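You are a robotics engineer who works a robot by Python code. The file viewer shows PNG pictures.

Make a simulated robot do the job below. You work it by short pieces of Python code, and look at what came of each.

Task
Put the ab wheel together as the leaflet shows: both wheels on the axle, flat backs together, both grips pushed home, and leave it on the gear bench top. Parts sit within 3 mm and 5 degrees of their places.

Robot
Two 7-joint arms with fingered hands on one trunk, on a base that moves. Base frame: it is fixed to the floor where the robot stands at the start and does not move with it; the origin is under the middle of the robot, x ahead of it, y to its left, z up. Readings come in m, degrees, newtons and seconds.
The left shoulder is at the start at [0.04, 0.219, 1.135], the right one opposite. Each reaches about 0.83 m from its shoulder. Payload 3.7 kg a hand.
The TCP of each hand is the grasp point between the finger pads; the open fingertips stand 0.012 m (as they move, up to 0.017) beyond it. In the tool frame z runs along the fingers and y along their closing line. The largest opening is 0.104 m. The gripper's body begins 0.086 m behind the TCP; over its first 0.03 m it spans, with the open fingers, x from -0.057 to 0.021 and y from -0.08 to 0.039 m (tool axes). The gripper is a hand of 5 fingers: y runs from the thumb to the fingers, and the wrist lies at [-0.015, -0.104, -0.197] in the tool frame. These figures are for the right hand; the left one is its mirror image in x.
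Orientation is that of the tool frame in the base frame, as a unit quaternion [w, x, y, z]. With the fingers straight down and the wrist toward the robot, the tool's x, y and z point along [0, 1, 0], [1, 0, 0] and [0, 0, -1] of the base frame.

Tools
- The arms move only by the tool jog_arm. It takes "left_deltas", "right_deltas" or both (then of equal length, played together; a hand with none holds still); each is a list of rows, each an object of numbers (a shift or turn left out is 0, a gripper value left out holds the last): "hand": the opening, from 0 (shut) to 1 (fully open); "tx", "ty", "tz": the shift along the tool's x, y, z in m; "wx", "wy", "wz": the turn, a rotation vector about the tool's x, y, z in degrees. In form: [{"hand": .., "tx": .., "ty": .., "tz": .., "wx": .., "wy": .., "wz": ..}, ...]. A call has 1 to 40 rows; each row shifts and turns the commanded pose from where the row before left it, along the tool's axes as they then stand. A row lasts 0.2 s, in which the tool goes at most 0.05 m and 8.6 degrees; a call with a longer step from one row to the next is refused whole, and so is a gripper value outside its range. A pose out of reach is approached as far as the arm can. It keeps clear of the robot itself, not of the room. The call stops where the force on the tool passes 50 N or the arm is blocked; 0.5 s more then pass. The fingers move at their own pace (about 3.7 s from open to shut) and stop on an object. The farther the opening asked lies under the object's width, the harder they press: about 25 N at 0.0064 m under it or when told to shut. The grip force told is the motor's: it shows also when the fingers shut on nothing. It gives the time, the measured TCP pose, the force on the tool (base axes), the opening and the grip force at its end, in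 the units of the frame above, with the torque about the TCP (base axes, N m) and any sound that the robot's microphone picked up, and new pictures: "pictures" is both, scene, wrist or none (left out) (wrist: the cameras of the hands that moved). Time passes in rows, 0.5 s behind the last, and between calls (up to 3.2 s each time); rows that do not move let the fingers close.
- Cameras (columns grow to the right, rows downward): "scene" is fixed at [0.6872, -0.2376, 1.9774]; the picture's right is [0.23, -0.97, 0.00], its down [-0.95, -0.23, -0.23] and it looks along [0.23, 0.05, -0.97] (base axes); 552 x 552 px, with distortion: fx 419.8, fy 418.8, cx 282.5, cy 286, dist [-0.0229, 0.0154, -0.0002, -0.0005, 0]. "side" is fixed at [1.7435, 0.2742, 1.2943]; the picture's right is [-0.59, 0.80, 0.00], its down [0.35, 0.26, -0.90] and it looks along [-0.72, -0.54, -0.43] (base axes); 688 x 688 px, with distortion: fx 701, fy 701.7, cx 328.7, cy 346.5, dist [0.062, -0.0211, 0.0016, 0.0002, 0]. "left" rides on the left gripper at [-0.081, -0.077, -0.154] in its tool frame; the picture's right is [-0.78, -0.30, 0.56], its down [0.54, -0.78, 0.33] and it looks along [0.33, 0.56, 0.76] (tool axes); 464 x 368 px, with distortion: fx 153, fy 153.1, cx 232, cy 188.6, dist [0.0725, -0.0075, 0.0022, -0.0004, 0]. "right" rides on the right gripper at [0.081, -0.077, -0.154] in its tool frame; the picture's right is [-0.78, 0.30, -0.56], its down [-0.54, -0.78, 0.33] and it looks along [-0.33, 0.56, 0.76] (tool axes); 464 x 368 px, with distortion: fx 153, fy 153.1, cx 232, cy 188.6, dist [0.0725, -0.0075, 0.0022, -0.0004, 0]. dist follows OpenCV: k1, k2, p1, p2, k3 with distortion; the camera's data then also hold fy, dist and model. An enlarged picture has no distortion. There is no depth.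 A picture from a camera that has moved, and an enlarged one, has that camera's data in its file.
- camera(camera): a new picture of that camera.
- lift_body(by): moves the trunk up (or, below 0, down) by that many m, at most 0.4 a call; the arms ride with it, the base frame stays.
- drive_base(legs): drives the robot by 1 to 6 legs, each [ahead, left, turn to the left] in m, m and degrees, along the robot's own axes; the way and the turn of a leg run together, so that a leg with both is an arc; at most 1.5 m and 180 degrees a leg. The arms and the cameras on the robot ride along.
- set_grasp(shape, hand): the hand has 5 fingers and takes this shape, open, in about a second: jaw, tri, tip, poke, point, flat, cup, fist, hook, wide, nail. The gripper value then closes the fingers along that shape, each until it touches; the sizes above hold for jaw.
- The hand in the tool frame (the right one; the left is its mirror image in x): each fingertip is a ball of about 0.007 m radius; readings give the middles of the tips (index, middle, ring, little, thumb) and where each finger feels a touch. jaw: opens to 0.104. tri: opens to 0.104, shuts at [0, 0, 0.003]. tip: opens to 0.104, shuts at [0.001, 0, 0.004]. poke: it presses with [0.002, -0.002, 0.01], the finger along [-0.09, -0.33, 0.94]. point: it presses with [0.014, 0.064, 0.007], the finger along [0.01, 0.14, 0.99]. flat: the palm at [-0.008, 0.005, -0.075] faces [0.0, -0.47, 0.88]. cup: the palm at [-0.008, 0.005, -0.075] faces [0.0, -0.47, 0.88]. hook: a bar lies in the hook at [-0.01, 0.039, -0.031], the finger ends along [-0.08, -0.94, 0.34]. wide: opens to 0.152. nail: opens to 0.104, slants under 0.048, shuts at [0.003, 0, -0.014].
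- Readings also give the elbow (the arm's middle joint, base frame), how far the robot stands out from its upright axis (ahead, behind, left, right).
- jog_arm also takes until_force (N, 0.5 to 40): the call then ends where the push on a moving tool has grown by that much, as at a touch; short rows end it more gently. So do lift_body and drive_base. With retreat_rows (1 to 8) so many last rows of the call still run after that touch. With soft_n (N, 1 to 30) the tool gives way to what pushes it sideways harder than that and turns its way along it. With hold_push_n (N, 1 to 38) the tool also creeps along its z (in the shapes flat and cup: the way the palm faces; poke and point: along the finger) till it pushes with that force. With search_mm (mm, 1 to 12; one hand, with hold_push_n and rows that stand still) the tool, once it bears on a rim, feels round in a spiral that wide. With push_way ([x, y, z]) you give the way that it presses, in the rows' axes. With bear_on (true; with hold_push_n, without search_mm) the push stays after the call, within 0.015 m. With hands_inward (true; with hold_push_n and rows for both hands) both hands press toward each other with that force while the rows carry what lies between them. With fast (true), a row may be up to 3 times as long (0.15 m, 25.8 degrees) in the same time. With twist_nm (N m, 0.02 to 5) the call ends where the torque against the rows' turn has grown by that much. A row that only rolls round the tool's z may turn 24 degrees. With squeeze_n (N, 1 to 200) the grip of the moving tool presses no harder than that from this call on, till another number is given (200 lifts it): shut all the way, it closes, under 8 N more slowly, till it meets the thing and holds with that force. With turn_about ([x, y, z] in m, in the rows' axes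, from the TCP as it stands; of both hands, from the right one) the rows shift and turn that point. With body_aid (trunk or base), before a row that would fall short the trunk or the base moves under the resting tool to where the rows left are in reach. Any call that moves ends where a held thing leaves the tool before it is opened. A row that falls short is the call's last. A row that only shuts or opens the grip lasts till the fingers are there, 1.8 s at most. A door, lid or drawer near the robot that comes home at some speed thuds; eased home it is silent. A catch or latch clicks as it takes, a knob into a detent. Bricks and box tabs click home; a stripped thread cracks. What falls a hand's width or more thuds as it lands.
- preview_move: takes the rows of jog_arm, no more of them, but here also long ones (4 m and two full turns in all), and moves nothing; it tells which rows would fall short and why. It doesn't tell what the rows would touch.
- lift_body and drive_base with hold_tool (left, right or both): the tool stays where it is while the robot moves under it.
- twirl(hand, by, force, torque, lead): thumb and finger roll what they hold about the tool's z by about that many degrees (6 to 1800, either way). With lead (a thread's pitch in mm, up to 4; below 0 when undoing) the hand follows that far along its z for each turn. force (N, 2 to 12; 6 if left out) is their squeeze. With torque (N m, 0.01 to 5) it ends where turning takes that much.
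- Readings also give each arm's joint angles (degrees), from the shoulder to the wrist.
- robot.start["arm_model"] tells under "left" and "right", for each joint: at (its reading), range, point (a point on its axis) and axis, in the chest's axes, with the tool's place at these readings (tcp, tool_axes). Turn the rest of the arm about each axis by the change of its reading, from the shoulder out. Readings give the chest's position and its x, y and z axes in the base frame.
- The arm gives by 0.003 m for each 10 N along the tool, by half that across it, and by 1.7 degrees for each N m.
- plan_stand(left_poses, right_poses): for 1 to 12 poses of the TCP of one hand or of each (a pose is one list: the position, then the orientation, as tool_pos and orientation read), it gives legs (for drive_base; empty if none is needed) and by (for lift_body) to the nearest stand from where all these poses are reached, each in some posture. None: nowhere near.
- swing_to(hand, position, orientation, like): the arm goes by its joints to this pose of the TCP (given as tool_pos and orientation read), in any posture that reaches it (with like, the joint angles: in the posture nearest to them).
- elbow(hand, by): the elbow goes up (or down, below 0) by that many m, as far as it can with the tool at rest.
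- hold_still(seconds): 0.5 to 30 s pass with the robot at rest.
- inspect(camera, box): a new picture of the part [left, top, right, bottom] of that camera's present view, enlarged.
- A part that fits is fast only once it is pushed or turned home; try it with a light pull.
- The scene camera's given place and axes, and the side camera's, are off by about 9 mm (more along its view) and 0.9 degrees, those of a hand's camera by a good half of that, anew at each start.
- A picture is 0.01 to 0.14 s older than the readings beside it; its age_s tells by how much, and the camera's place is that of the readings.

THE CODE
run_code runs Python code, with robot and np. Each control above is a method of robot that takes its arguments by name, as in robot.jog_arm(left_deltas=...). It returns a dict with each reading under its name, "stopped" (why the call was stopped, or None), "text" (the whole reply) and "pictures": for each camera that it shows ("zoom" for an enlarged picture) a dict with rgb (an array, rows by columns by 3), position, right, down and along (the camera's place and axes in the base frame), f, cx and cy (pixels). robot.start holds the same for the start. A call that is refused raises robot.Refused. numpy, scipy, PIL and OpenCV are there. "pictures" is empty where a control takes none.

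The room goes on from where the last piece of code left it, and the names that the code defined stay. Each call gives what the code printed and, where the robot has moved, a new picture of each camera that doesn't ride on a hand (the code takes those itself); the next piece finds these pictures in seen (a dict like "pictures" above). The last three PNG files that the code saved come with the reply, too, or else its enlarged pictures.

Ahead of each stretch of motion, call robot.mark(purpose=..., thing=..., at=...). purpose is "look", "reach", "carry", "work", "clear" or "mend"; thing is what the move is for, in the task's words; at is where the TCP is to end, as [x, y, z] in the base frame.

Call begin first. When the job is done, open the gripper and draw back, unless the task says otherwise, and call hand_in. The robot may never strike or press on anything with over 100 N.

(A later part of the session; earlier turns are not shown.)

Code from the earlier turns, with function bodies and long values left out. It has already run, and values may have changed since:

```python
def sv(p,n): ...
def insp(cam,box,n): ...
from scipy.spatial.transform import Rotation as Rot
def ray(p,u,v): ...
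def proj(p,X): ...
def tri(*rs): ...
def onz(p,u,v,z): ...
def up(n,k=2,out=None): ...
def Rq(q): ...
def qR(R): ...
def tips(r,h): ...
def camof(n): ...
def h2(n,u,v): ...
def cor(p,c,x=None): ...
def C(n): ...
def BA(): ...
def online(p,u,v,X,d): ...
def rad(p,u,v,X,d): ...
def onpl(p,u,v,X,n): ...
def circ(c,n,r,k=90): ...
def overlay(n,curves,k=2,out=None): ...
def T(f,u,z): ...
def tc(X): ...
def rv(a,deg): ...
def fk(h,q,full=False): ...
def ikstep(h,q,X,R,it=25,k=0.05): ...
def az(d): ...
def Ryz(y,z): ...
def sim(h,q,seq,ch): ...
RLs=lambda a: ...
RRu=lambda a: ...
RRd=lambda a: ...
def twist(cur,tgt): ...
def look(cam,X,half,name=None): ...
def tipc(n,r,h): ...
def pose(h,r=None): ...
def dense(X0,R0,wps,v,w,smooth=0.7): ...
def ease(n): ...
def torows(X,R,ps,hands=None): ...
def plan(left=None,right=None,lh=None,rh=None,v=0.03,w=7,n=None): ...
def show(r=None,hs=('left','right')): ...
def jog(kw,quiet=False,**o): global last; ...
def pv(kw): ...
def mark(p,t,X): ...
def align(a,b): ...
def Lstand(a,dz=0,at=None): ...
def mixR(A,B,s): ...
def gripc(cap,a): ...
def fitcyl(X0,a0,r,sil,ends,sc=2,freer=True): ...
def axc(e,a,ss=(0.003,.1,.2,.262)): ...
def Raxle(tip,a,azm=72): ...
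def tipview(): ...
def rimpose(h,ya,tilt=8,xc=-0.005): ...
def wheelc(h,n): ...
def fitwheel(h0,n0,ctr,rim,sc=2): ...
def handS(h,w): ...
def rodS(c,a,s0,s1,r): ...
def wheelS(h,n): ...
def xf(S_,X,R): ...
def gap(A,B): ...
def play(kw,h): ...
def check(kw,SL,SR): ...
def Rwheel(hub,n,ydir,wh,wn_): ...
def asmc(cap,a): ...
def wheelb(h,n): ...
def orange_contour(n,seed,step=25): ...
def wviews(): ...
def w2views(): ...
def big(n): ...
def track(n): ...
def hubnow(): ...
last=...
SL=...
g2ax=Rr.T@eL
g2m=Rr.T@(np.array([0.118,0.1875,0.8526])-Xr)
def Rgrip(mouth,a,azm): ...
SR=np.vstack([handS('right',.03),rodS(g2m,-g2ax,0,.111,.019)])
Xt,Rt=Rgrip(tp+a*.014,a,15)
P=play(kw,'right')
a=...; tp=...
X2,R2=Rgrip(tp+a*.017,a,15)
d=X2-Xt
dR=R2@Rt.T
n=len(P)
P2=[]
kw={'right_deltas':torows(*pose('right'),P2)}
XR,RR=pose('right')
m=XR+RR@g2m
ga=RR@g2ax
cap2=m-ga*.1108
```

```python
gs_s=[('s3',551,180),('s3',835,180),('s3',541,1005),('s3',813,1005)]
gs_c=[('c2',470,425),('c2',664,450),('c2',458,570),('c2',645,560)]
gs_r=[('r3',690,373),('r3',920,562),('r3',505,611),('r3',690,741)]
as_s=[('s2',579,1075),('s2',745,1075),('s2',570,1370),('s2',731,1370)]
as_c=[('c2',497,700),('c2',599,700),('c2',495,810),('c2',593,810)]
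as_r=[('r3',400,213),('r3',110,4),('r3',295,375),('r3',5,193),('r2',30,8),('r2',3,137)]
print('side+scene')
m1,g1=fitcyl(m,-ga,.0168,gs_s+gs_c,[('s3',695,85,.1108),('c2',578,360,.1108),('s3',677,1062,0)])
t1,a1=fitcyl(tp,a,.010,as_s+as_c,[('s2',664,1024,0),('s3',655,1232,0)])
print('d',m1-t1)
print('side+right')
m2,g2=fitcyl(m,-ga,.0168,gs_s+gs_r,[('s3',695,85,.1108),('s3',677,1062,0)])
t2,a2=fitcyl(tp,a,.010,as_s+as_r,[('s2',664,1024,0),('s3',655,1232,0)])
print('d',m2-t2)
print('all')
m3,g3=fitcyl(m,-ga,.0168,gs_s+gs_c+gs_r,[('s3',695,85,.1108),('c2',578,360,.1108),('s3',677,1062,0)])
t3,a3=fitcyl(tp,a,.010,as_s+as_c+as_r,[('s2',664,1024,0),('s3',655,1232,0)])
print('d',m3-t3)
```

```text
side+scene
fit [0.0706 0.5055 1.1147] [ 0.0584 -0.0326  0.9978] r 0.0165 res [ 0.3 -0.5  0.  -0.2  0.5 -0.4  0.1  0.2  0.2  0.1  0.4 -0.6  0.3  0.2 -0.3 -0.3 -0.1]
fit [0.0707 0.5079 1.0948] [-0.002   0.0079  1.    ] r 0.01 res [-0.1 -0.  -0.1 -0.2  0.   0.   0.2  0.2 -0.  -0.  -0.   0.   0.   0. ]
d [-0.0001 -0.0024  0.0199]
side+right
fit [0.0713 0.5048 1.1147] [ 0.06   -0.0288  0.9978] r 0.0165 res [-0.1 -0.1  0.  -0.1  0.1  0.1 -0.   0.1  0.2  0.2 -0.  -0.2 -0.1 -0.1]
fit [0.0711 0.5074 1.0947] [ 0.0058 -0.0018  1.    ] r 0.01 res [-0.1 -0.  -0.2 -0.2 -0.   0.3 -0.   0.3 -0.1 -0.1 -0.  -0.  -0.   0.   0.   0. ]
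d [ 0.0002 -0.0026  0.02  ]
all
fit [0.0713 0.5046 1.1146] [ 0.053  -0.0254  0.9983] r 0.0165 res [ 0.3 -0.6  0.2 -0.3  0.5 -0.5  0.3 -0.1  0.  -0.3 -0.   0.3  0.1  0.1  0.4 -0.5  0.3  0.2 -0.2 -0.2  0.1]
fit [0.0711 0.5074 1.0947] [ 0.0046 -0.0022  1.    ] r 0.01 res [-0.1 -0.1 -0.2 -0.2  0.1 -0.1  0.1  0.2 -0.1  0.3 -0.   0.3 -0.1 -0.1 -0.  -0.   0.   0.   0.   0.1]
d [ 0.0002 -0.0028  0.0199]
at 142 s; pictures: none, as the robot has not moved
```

```python
XR,RR=pose('right')
m=(m1+m2)/2;g=(g1+g2)/2;g/=np.linalg.norm(g);tp=(t1+t2)/2;a=np.array([.002,.003,1.]);a/=np.linalg.norm(a)
g2m=RR.T@(m-XR);g2ax=RR.T@(-g);print(g2m,g2ax)
R2=align(g,a)@RR;X2=tp+a*.003-R2@g2m
kw=plan(right=[(X2,R2)],n=5)
mark('carry','second grip',X2)
jog(kw)
XR,RR=pose('right');m=XR+RR@g2m;ga=RR@g2ax;cap2=m-ga*.1108
print(m,ga,tp)
look('side',T(*(tp+a*.045)),72,'s2');overlay('s2',gripc(cap2,ga)+axc(tp,a,(-.004,-.08)))
look('scene',T(*(tp+a*.04)),46,'c2');overlay('c2',gripc(cap2,ga)+axc(tp,a,(-.004,-.08)))
look('right',T(*(tp-a*.005)),60,'r2');overlay('r2',[])
```

```text
[ 0.0436  0.0034 -0.0083] [ 0.9938  0.0346 -0.1056]
t 143.0 stopped: None
 * left_touch [[-0.0061, 0.0143, 0.0021], [0.011, 0.0147, 0.004], [0.0275, 0.013, 0.0008], None, [0.0002, -0.0177, 0.0022]]
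 * right_touch [[0.0056, 0.0146, 0.003], [-0.0113, 0.0154, 0.0025], [-0.0273, 0.0153, 0.0008], None, [0.0002, -0.0163, 0.0017]]
 * right joints allow a turn about the tool's z of [150.0, -50.0]
right X [0.0744 0.5091 1.1423] x [ 0.108 -0.017 -0.994] y [-0.256  0.966 -0.044] z [0.961 0.259 0.1  ]
   F [-0.7 -0.   0. ] T [-0.01 -0.    0.06] w 0.0218 g 25.2 q [120.0, 9.6, -116.2, 118.0, -10.9, -53.6, 36.4] elb [-0.082  0.099  1.284]
   tips [[0.0055, 0.0187, 0.0042], [-0.0109, 0.0195, 0.0034], [-0.0269, 0.0205, 0.0008], [-0.042, 0.0153, -0.0137], [-0.0003, -0.0201, 0.003]]
chest [-0.3994  0.3537  1.1338]
[0.0703 0.5094 1.098 ] [-0.0034 -0.0109 -0.9999] [0.0709 0.5077 1.0948]
at 143 s; pictures: scene, side, o_s2.png, o_c2.png, o_r2.png
```

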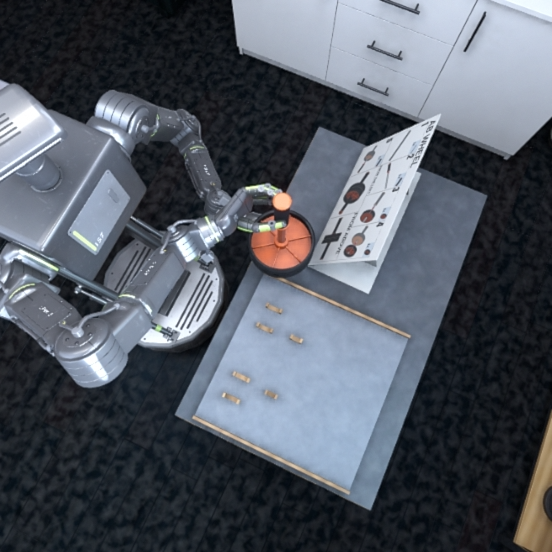

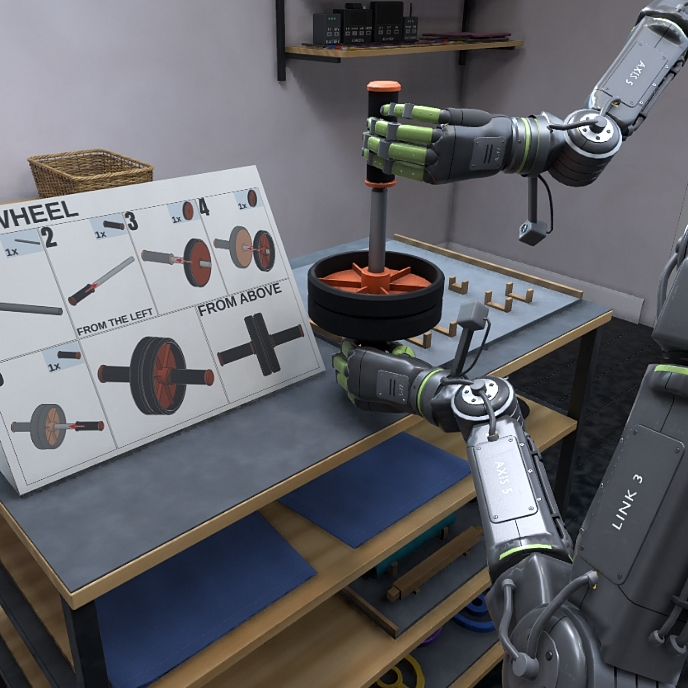

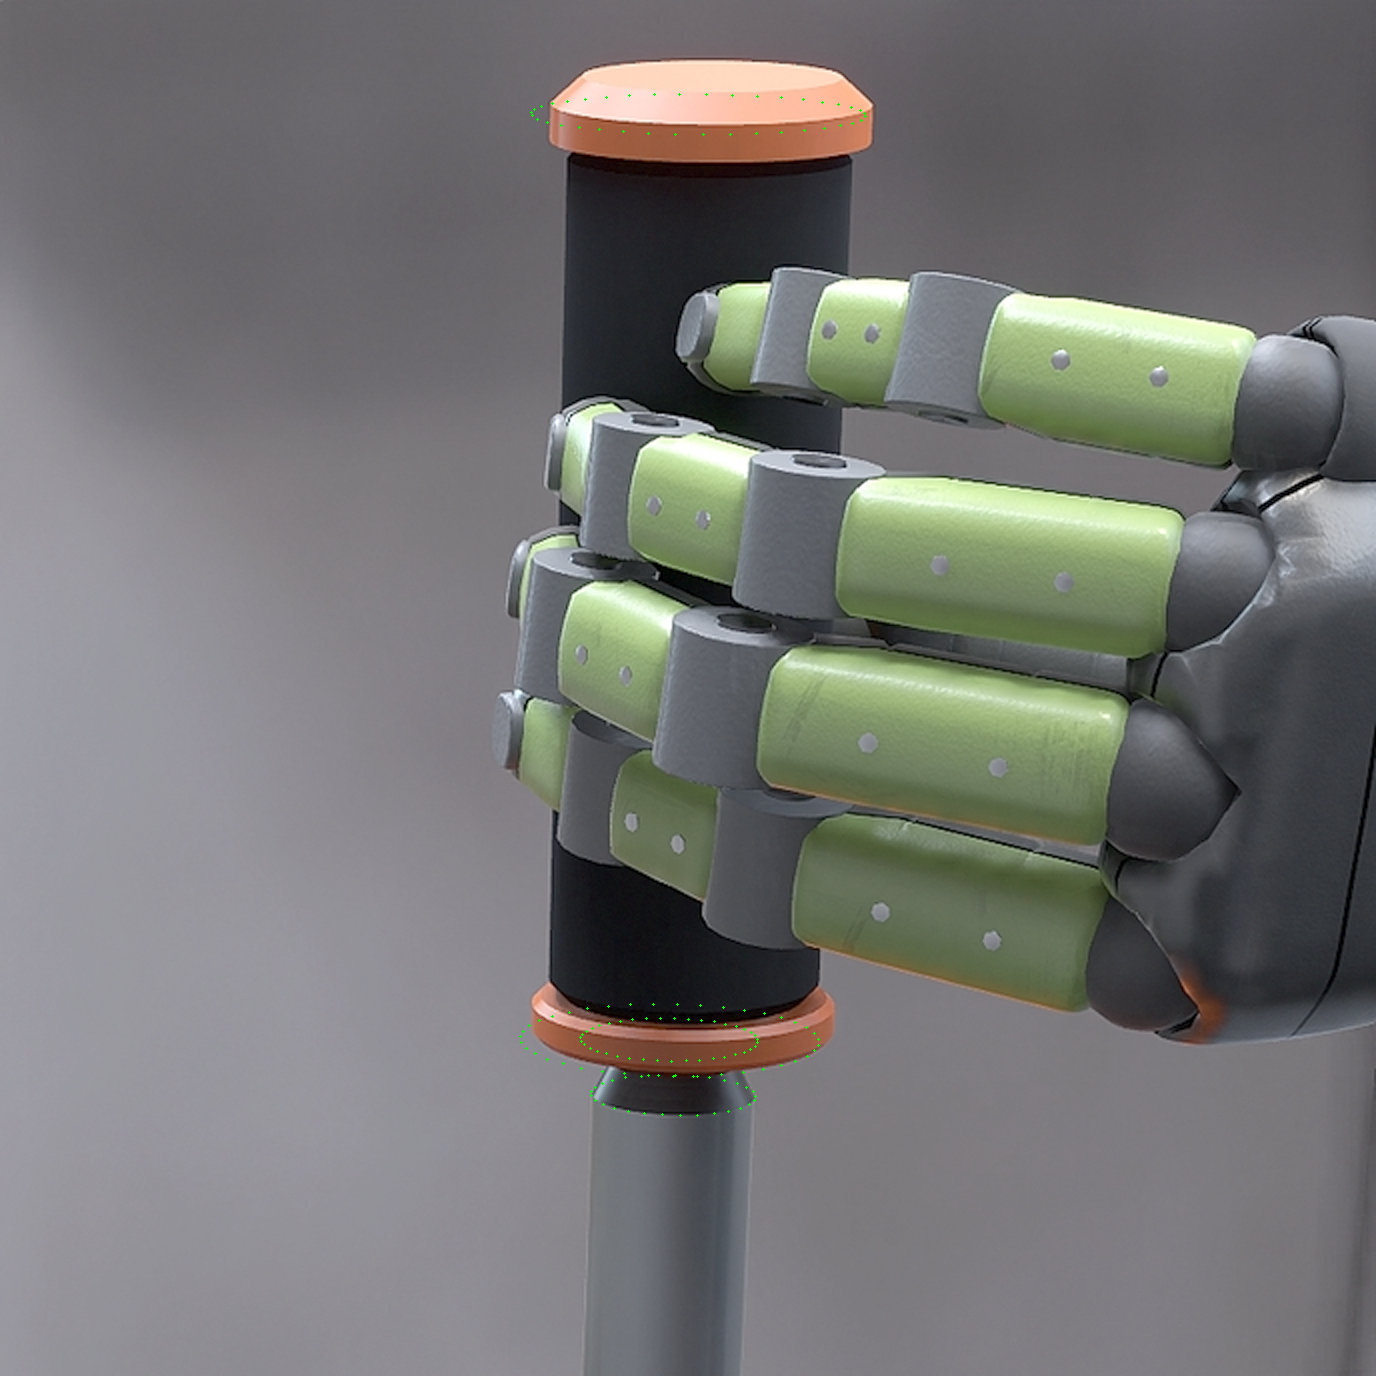

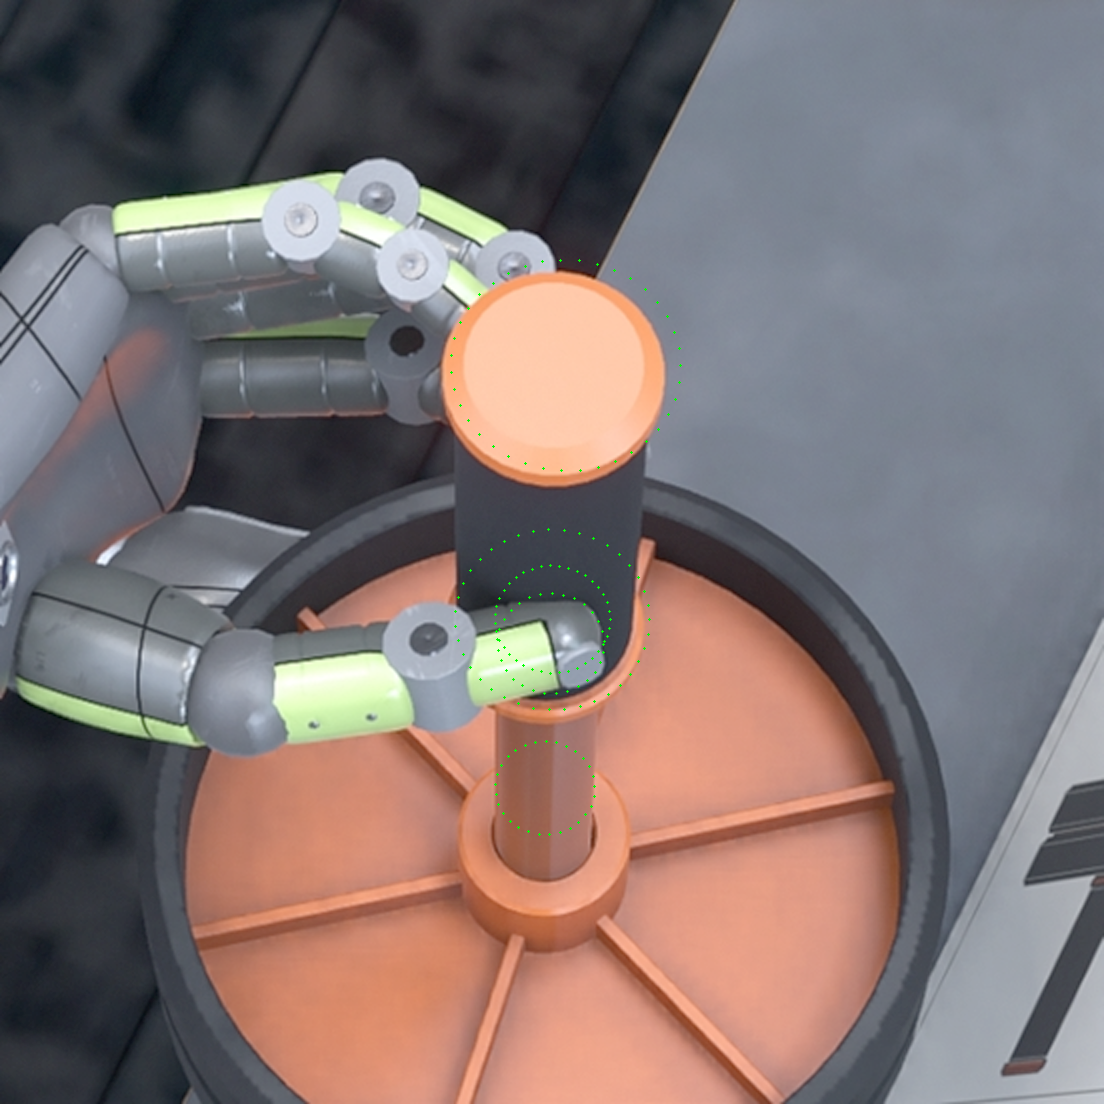

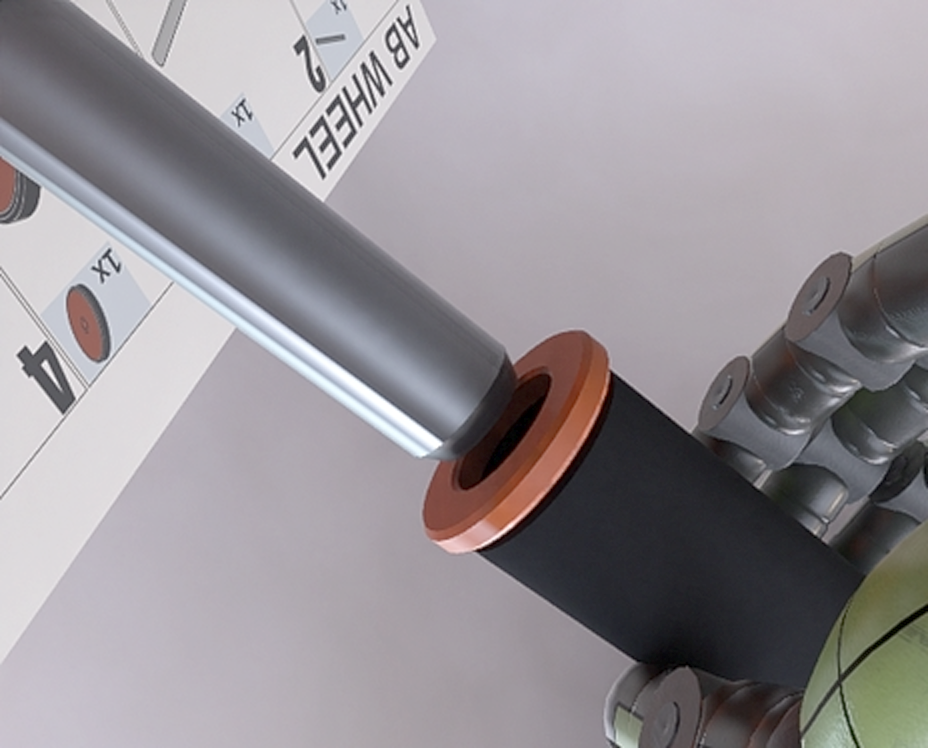

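```python
gs_s=[('s2',567,175),('s2',852,175),('s2',549,975),('s2',819,975)]
gs_c=[('c2',454,440),('c2',646,455),('c2',457,590),('c2',634,600)]
gs_r=[('r2',622,378),('r2',850,563),('r2',488,557),('r2',625,654)]
as_s=[('s2',591,1110),('s2',754,1110),('s2',583,1370),('s2',742,1370)]
as_c=[('c2',496,725),('c2',598,725),('c2',495,820),('c2',592,820)]
as_r=[('r2',496,340),('r2',85,4),('r2',412,453),('r2',5,153)]
print('side+scene')
m1,g1=fitcyl(m,-ga,.0165,gs_s+gs_c,[('s2',712,73,.1108),('c2',553,367,.1108),('s2',683,1039,0)])
t1,a1=fitcyl(tp,a,.010,as_s+as_c,[('s2',674,1097,-.004)])
print('d',m1-t1)
print('side+right')
m2,g2=fitcyl(m,-ga,.0165,gs_s+gs_r,[('s2',712,73,.1108),('s2',683,1039,0)])
t2,a2=fitcyl(tp,a,.010,as_s+as_r,[('s2',674,1097,-.004)])
print('d',m2-t2)
```

```text
side+scene
fit [0.0688 0.5086 1.0981] [ 0.0113 -0.0036  0.9999] r 0.0165 res [ 0.4 -0.4 -0.  -0.1  0.6 -0.3 -0.2  0.1 -0.1 -0.2  0.5 -0.7  0.4  0.3 -0.1 -0.  -0.1]
fit [0.0707 0.5078 1.0945] [0.0007 0.0023 1.    ] r 0.01 res [ 0.  -0.  -0.1 -0.1  0.   0.   0.   0.  -0.   0.  -0.1]
d [-0.0018  0.0008  0.0036]
side+right
fit [0.0714 0.5059 1.0976] [0.0063 0.0086 0.9999] r 0.0164 res [ 0.1  0.1  0.1  0.  -0.3  0.1 -0.1  0.  -0.3 -0.3  0.   0.3  0.3 -0.1]
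fit [0.0725 0.5058 1.0938] [ 0.008 -0.006  1.   ] r 0.0099 res [ 0.1  0.   0.   0.  -0.1  0.  -0.1  0.  -0.   0.  -0.1]
d [-0.0012  0.0001  0.0038]
at 143 s; pictures: none, as the robot has not moved
```

```python
XR,RR=pose('right')
m=m1.copy();g=(g1+g2)/2;g/=np.linalg.norm(g);tp=t1.copy();a=np.array([.002,.002,1.]);a/=np.linalg.norm(a)
g2m=RR.T@(m-XR);g2ax=RR.T@(-g)
sh=np.array([.0014,-.0004,0])
ds=[.0005,.002,.005,.009]+list(np.arange(.014,.0995,.005))
ps=[(XR+sh-a*d_,RR) for d_ in ds]
kw={'right_deltas':torows(XR,RR,ps)+[{}]}
Xseat=XR+sh-a*(.0036+.103)
mark('work','second grip',Xseat)
if pv(kw):
    jog(kw,until_force=5,quiet=True);show()
XR,RR=pose('right');m=XR+RR@g2m;ga=RR@g2ax;cap2=m-ga*.1108
print(m,ga,tp,'depth',(tp-m)@a)
look('side',T(*(m+a*.02)),85,'s2');overlay('s2',gripc(cap2,ga))
look('right',T(*(m-a*.005)),80,'r2');overlay('r2',[])
```

```text
23 rows: every row is in reach
t 147.7 stopped: None
 * left_touch [[-0.0055, 0.0138, 0.0015], [0.0103, 0.0136, 0.0032], [0.0273, 0.0133, 0.0009], None, [-0.0002, -0.017, 0.0023]]
 * right_touch [[0.0042, 0.0148, 0.002], [-0.0112, 0.0151, 0.0015], [-0.0279, 0.0142, -0.0001], None, [-0.0003, -0.0151, 0.0019]]
 * right joints allow a turn about the tool's z of [110.0, -60.0]
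left X [0.0743 0.5092 0.8874] x [-0.109  0.132 -0.985] y [0.648 0.761 0.031] z [ 0.754 -0.635 -0.168]
   F [ 0.2 -0.9  0. ] T [0.06 0.01 0.02] w 0.0219 g 25.6 q [-5.0, 34.3, -29.5, 125.2, -40.6, -42.8, 148.8] elb [-0.362  0.744  0.868]
   tips [[-0.0059, 0.0182, 0.0041], [0.0093, 0.0196, 0.0037], [0.0267, 0.0179, -0.0004], [0.0431, 0.0162, -0.012], [-0.0014, -0.0217, 0.0029]]
right X [0.076  0.5087 1.0423] x [ 0.108 -0.017 -0.994] y [-0.256  0.966 -0.044] z [0.961 0.259 0.1  ]
   F [ 0.5  0.8 -0.8] T [-0.   -0.05  0.01] w 0.0218 g 24.7 q [97.0, 10.9, -114.8, 115.1, -25.1, -56.8, 26.2] elb [-0.045  0.092  1.166]
   tips [[0.0054, 0.018, 0.0043], [-0.0106, 0.0184, 0.0036], [-0.0282, 0.019, 0.001], [-0.042, 0.0153, -0.0137], [0.0009, -0.0192, 0.0027]]
chest [-0.3986  0.3546  1.1339]
[0.0704 0.5082 0.9981] [-0.0088 -0.0025 -1.    ] [0.0707 0.5078 1.0945] depth 0.09643755145714032
at 148 s; pictures: scene, side, o_s2.png, o_r2.png
```

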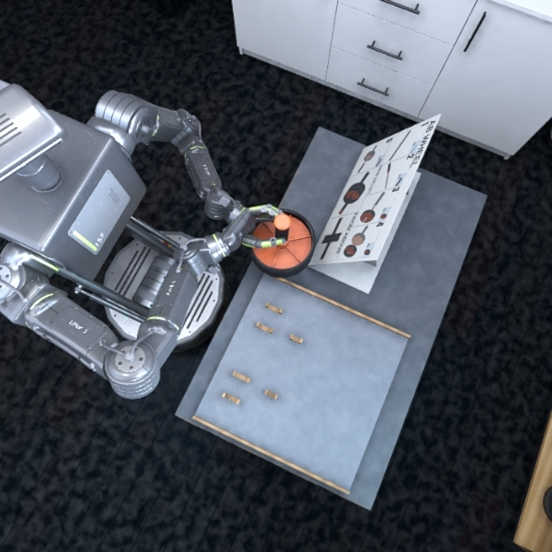

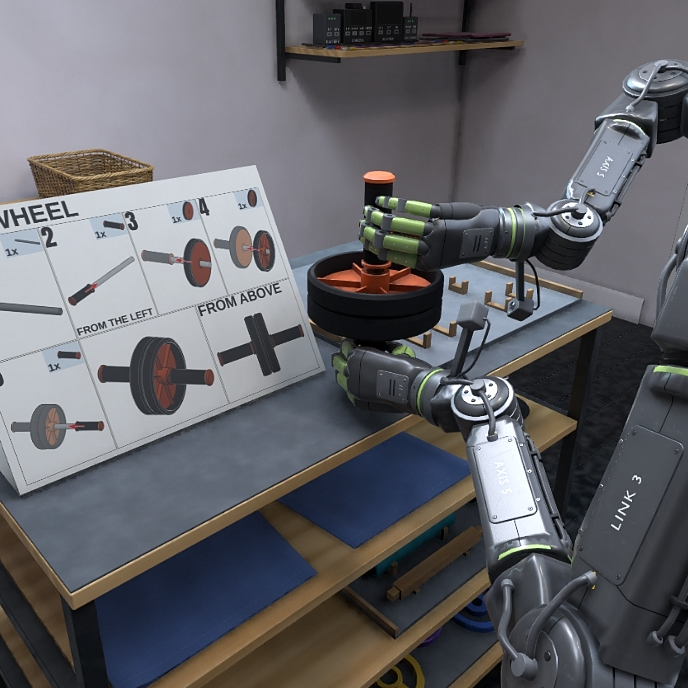

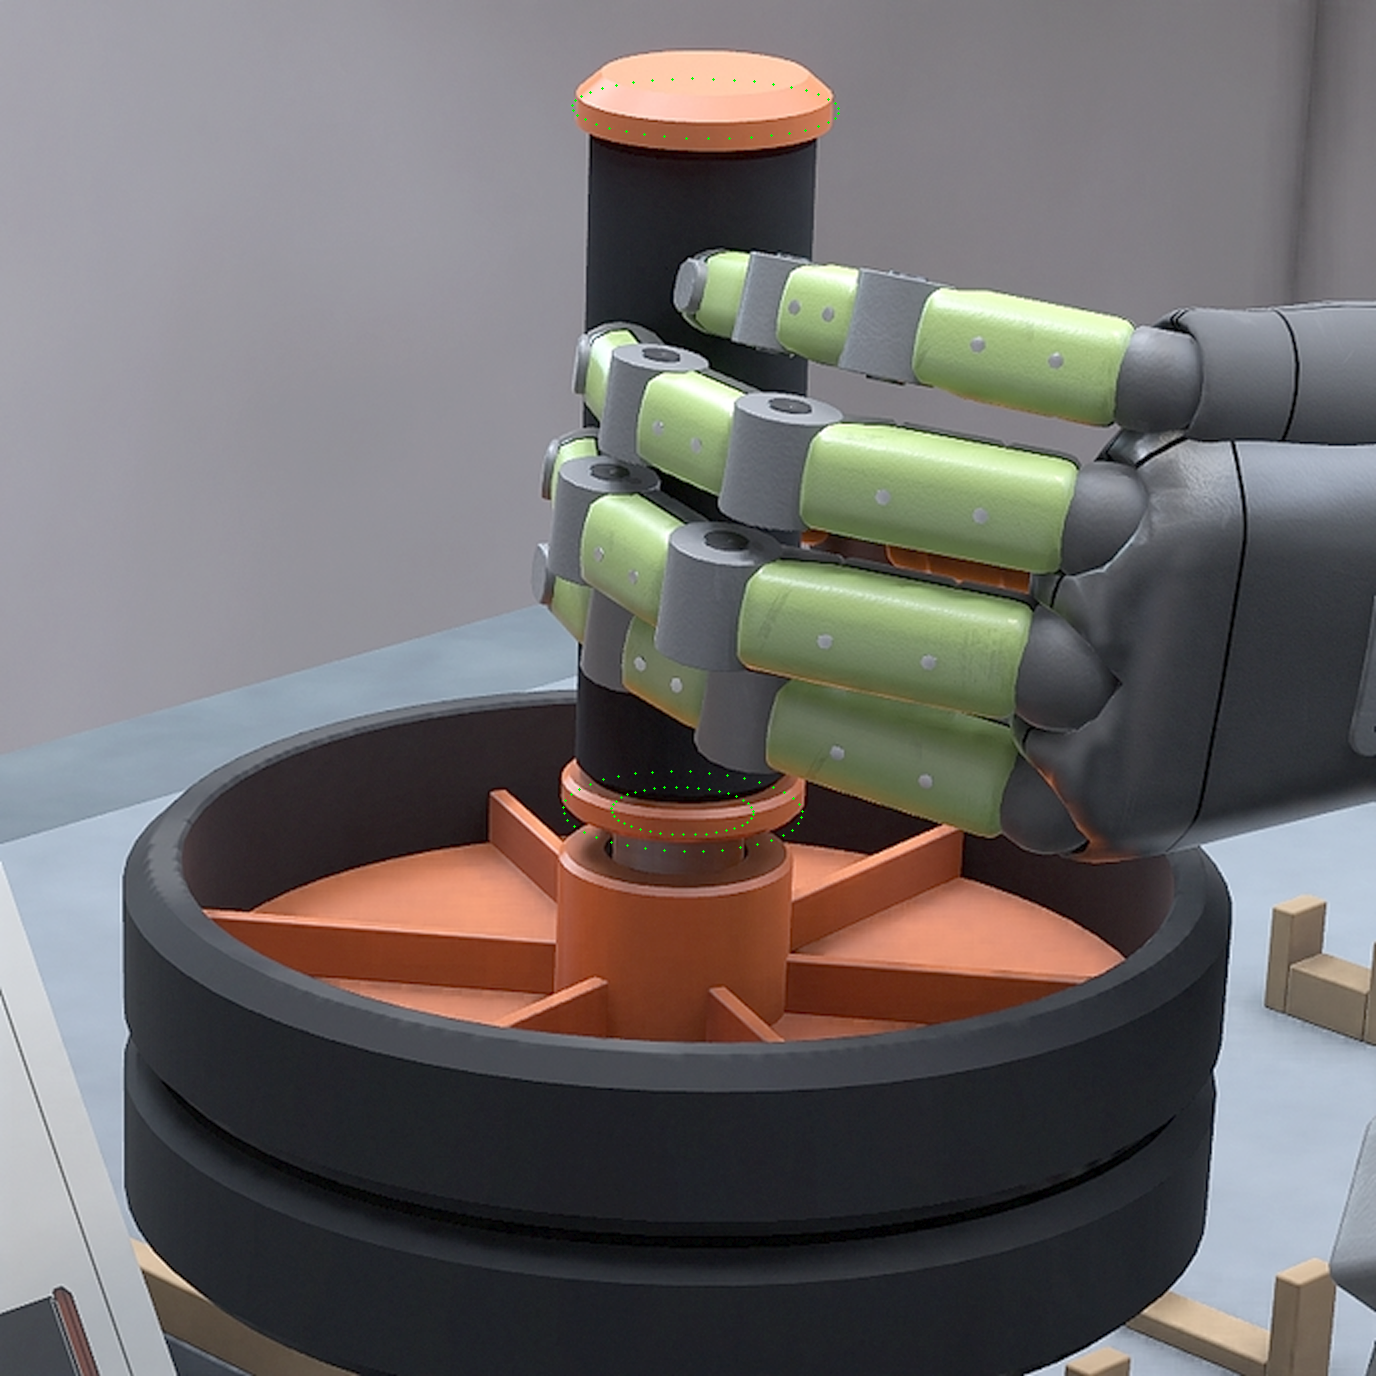

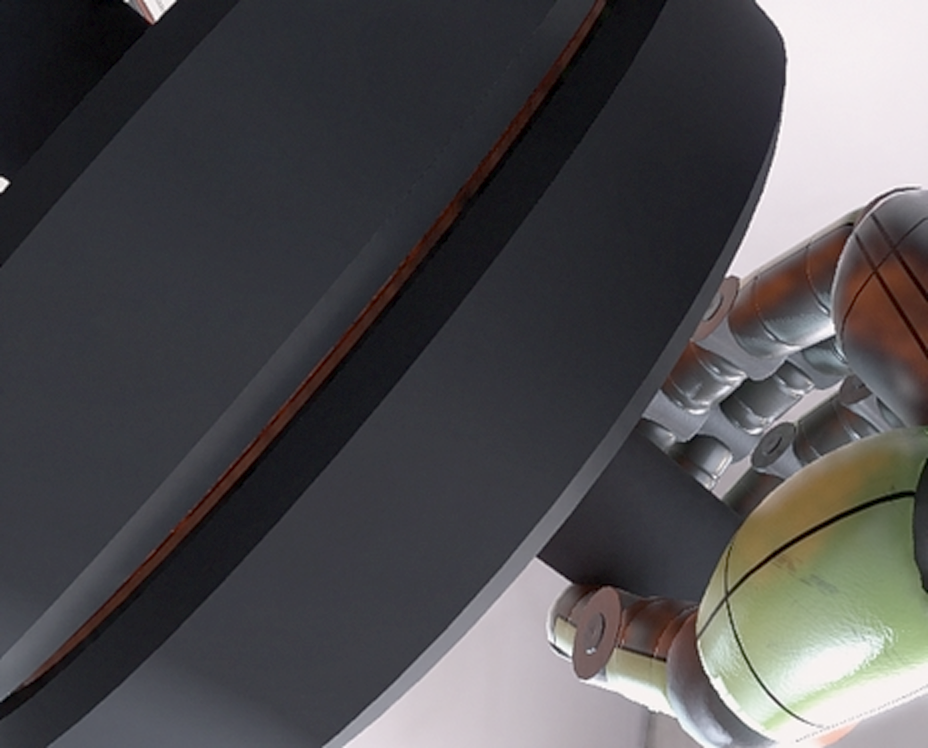

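```python
XR,RR=pose('right')
ds=[.003,.006,.008,.010,.012,.0135]
kw={'right_deltas':torows(XR,RR,[(XR-a*d_,RR) for d_ in ds])+[{}]}
mark('work','second grip',XR-a*.008)
jog(kw,until_force=16,quiet=True);show()
print([l for l in last['text'].split('\n') if 'hear' in l or 'sound' in l])
XR,RR=pose('right');m=XR+RR@g2m;ga=RR@g2ax;cap2=m-ga*.1108
print(m,ga,tp,'depth',(tp-m)@a)
look('side',T(*(m+a*.027)),85,'s4');overlay('s4',gripc(cap2,ga))
```

```text
t 149.3 stopped: None
 * left_touch [[-0.0055, 0.0154, 0.002], [0.0101, 0.0156, 0.0042], [0.0274, 0.0134, 0.0012], None, [-0.0004, -0.0168, 0.0014]]
 * right_touch [[0.0038, 0.0149, 0.0012], [-0.0113, 0.0146, 0.0026], [-0.0276, 0.0156, 0.0016], None, [-0.0013, -0.0165, 0.0019]]
 * right joints allow a turn about the tool's z of [110.0, -60.0]
 * heard snap
left X [0.074  0.5092 0.8875] x [-0.109  0.132 -0.985] y [0.648 0.761 0.031] z [ 0.754 -0.635 -0.168]
   F [ 1.7  0.4 -0.8] T [ 0.01 -0.02 -0.01] w 0.0219 g 24.7 q [-5.0, 34.3, -29.5, 125.1, -40.7, -42.7, 148.8] elb [-0.368  0.742  0.869]
   tips [[-0.0059, 0.0182, 0.0041], [0.0093, 0.0196, 0.0037], [0.0267, 0.0179, -0.0004], [0.0431, 0.0162, -0.012], [-0.0014, -0.0217, 0.0029]]
right X [0.0766 0.5087 1.0349] x [ 0.118 -0.007 -0.993] y [-0.255  0.966 -0.038] z [0.96  0.257 0.113]
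   F [-2.1  1.  10.8] T [ 0.09 -0.01 -0.02] w 0.0219 g 25.1 q [95.1, 10.9, -115.1, 114.2, -27.7, -57.0, 26.5] elb [-0.045  0.092  1.154]
   tips [[0.0038, 0.0187, 0.0042], [-0.0106, 0.0184, 0.0036], [-0.0289, 0.0193, 0.0011], [-0.042, 0.0153, -0.0137], [-0.0001, -0.0196, 0.0038]]
chest [-0.4012  0.3538  1.1347]
['heard: snap']
[0.0715 0.5087 0.9906] [ 0.0022  0.0073 -1.    ] [0.0707 0.5078 1.0945] depth 0.1038954699438922
at 149 s; pictures: scene, side, o_s4.png
```

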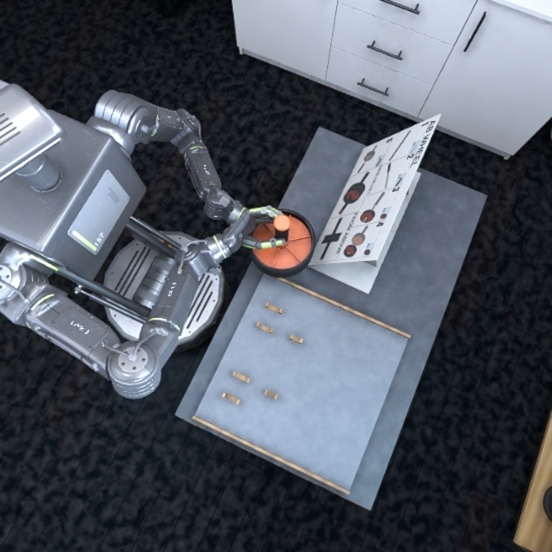

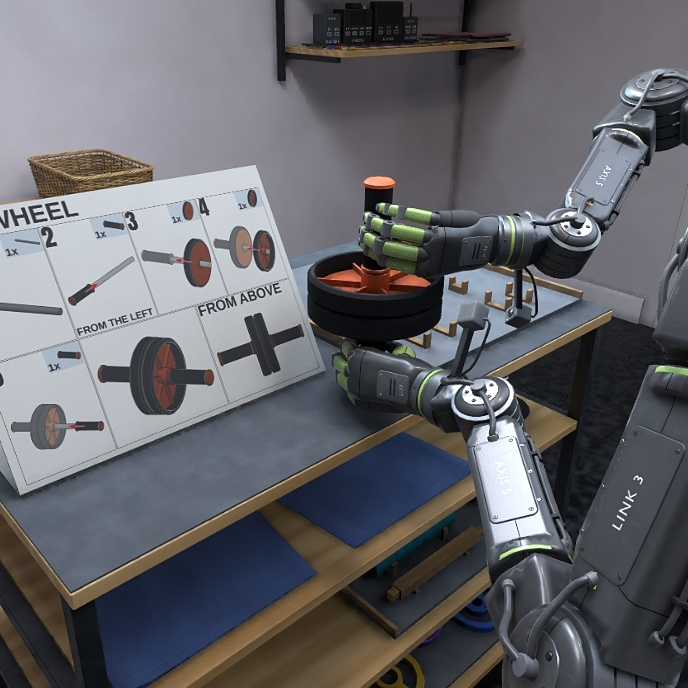

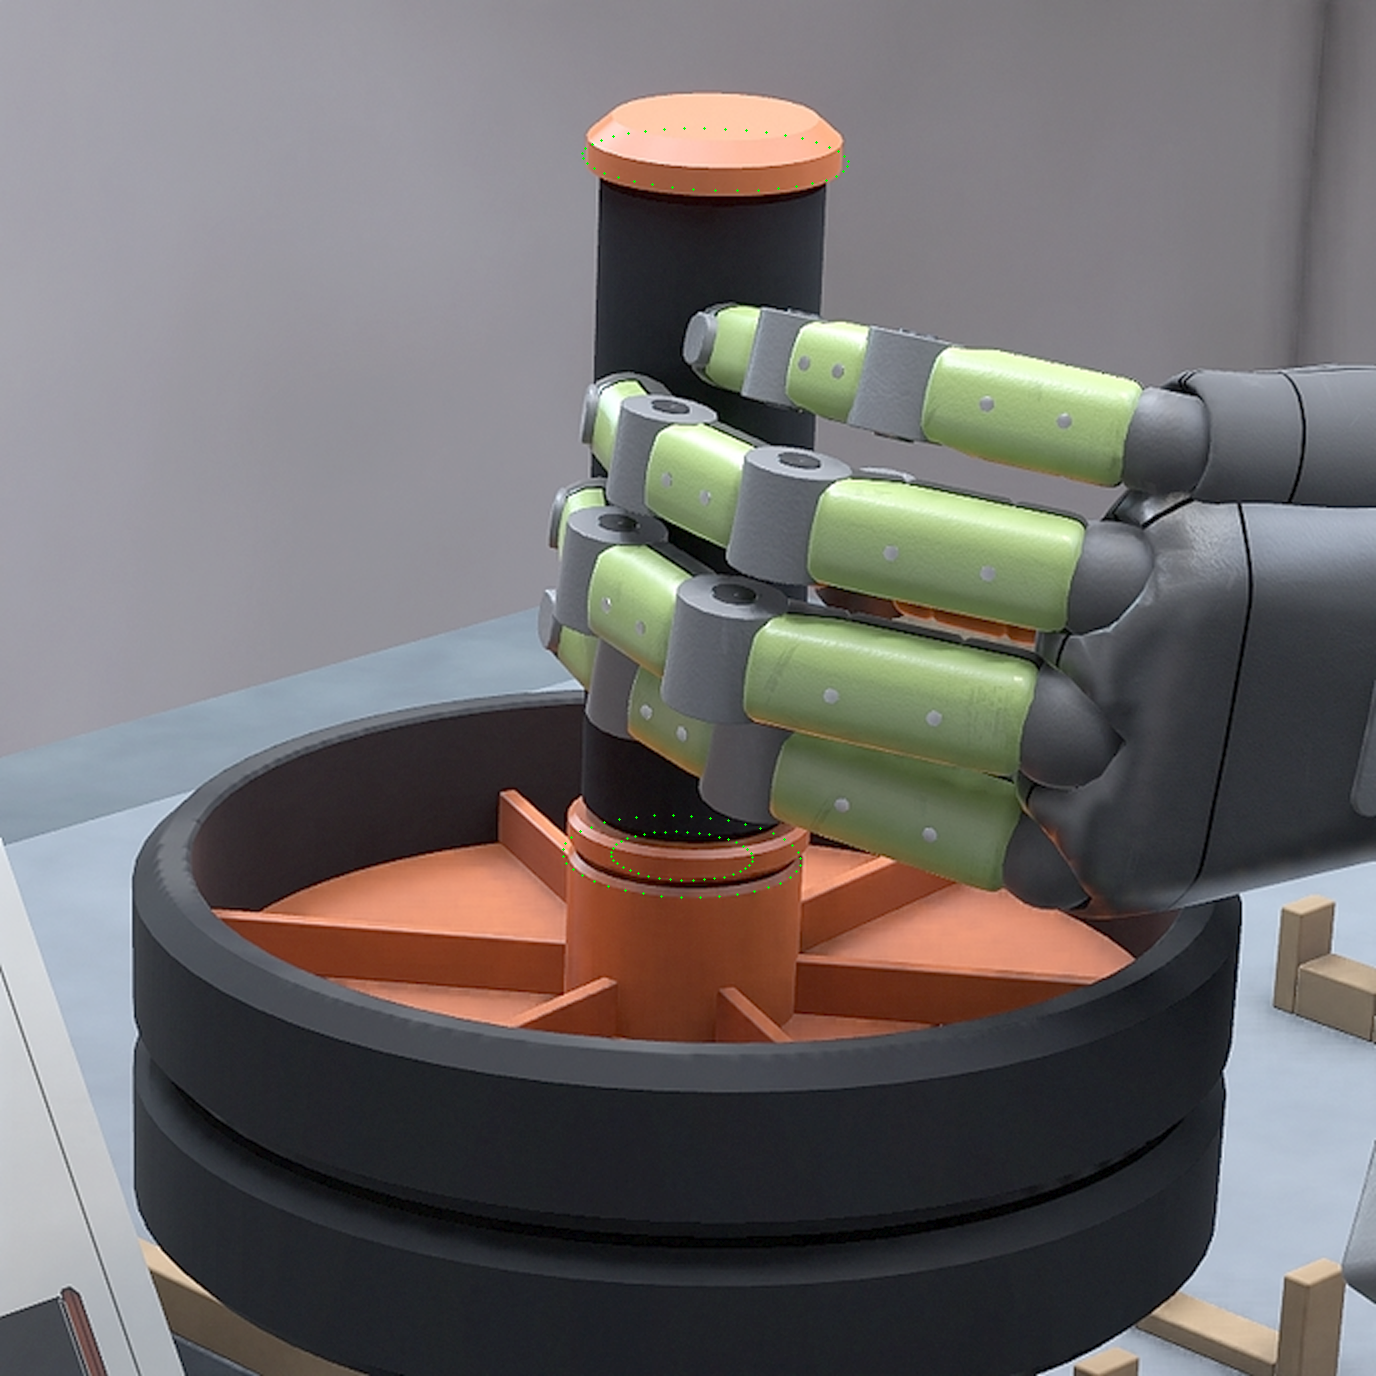

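```python
XR,RR=pose('right')
kw={'right_deltas':torows(XR,RR,[(XR+a*d_,RR) for d_ in (.003,.006,.009,.0115)])+[{},{}]}
mark('work','second grip',XR+a*.002)
jog(kw,quiet=True);show()
XR,RR=pose('right');m=XR+RR@g2m;ga=RR@g2ax;cap2=m-ga*.1108
print(m,ga,tp,'depth',(tp-m)@a)
look('side',T(.071,.508,.96),135,'s5');overlay('s5',gripc(cap2,ga))
look('scene',T(*(tp-a*.04)),46,'c5');overlay('c5',gripc(cap2,ga))
look('left',T(.071,.508,.90),140,'l5');overlay('l5',[])
```

```text
t 150.6 stopped: None
 * left_mean force [-0.11, 0.08, -0.31]
 * left_touch [[-0.0061, 0.0137, 0.001], [0.0097, 0.0141, 0.0042], [0.0265, 0.0133, 0.0013], None, [-0.0007, -0.0173, 0.0018]]
 * right_mean force [-0.05, -0.29, -5.35]
 * right_touch [[0.0057, 0.0148, 0.0024], [-0.0108, 0.0149, 0.0009], [-0.0284, 0.0142, 0.0011], None, [-0.0001, -0.0155, 0.0019]]
 * right joints allow a turn about the tool's z of [110.0, -60.0]
left X [0.0742 0.5093 0.8875] x [-0.109  0.132 -0.985] y [0.648 0.761 0.031] z [ 0.754 -0.635 -0.168]
   F [ 0.8 -0.1 -0.1] T [ 0.05 -0.   -0.01] w 0.0219 g 25.0 q [-5.1, 34.3, -29.5, 125.4, -40.8, -42.8, 148.8] elb [-0.365  0.742  0.867]
   tips [[-0.0059, 0.0182, 0.0041], [0.0093, 0.0196, 0.0037], [0.0267, 0.0179, -0.0004], [0.0431, 0.0162, -0.012], [-0.0014, -0.0217, 0.0029]]
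right X [0.0768 0.5078 1.0376] x [ 0.104 -0.017 -0.994] y [-0.257  0.966 -0.043] z [0.961 0.26  0.096]
   F [ 0.1 -0.4 -6.2] T [-0.05 -0.02 -0.04] w 0.0218 g 24.8 q [96.0, 11.1, -114.7, 114.9, -25.7, -56.6, 25.9] elb [-0.048  0.092  1.157]
   tips [[0.005, 0.0178, 0.0039], [-0.0106, 0.0184, 0.0036], [-0.0285, 0.0191, 0.0008], [-0.042, 0.0153, -0.0137], [0.001, -0.0215, 0.0031]]
chest [-0.3993  0.3546  1.1331]
[0.0711 0.5074 0.9934] [-0.012  -0.0023 -0.9999] [0.0707 0.5078 1.0945] depth 0.10111993672607468
at 151 s; pictures: scene, side, o_s5.png, o_c5.png, o_l5.png
```

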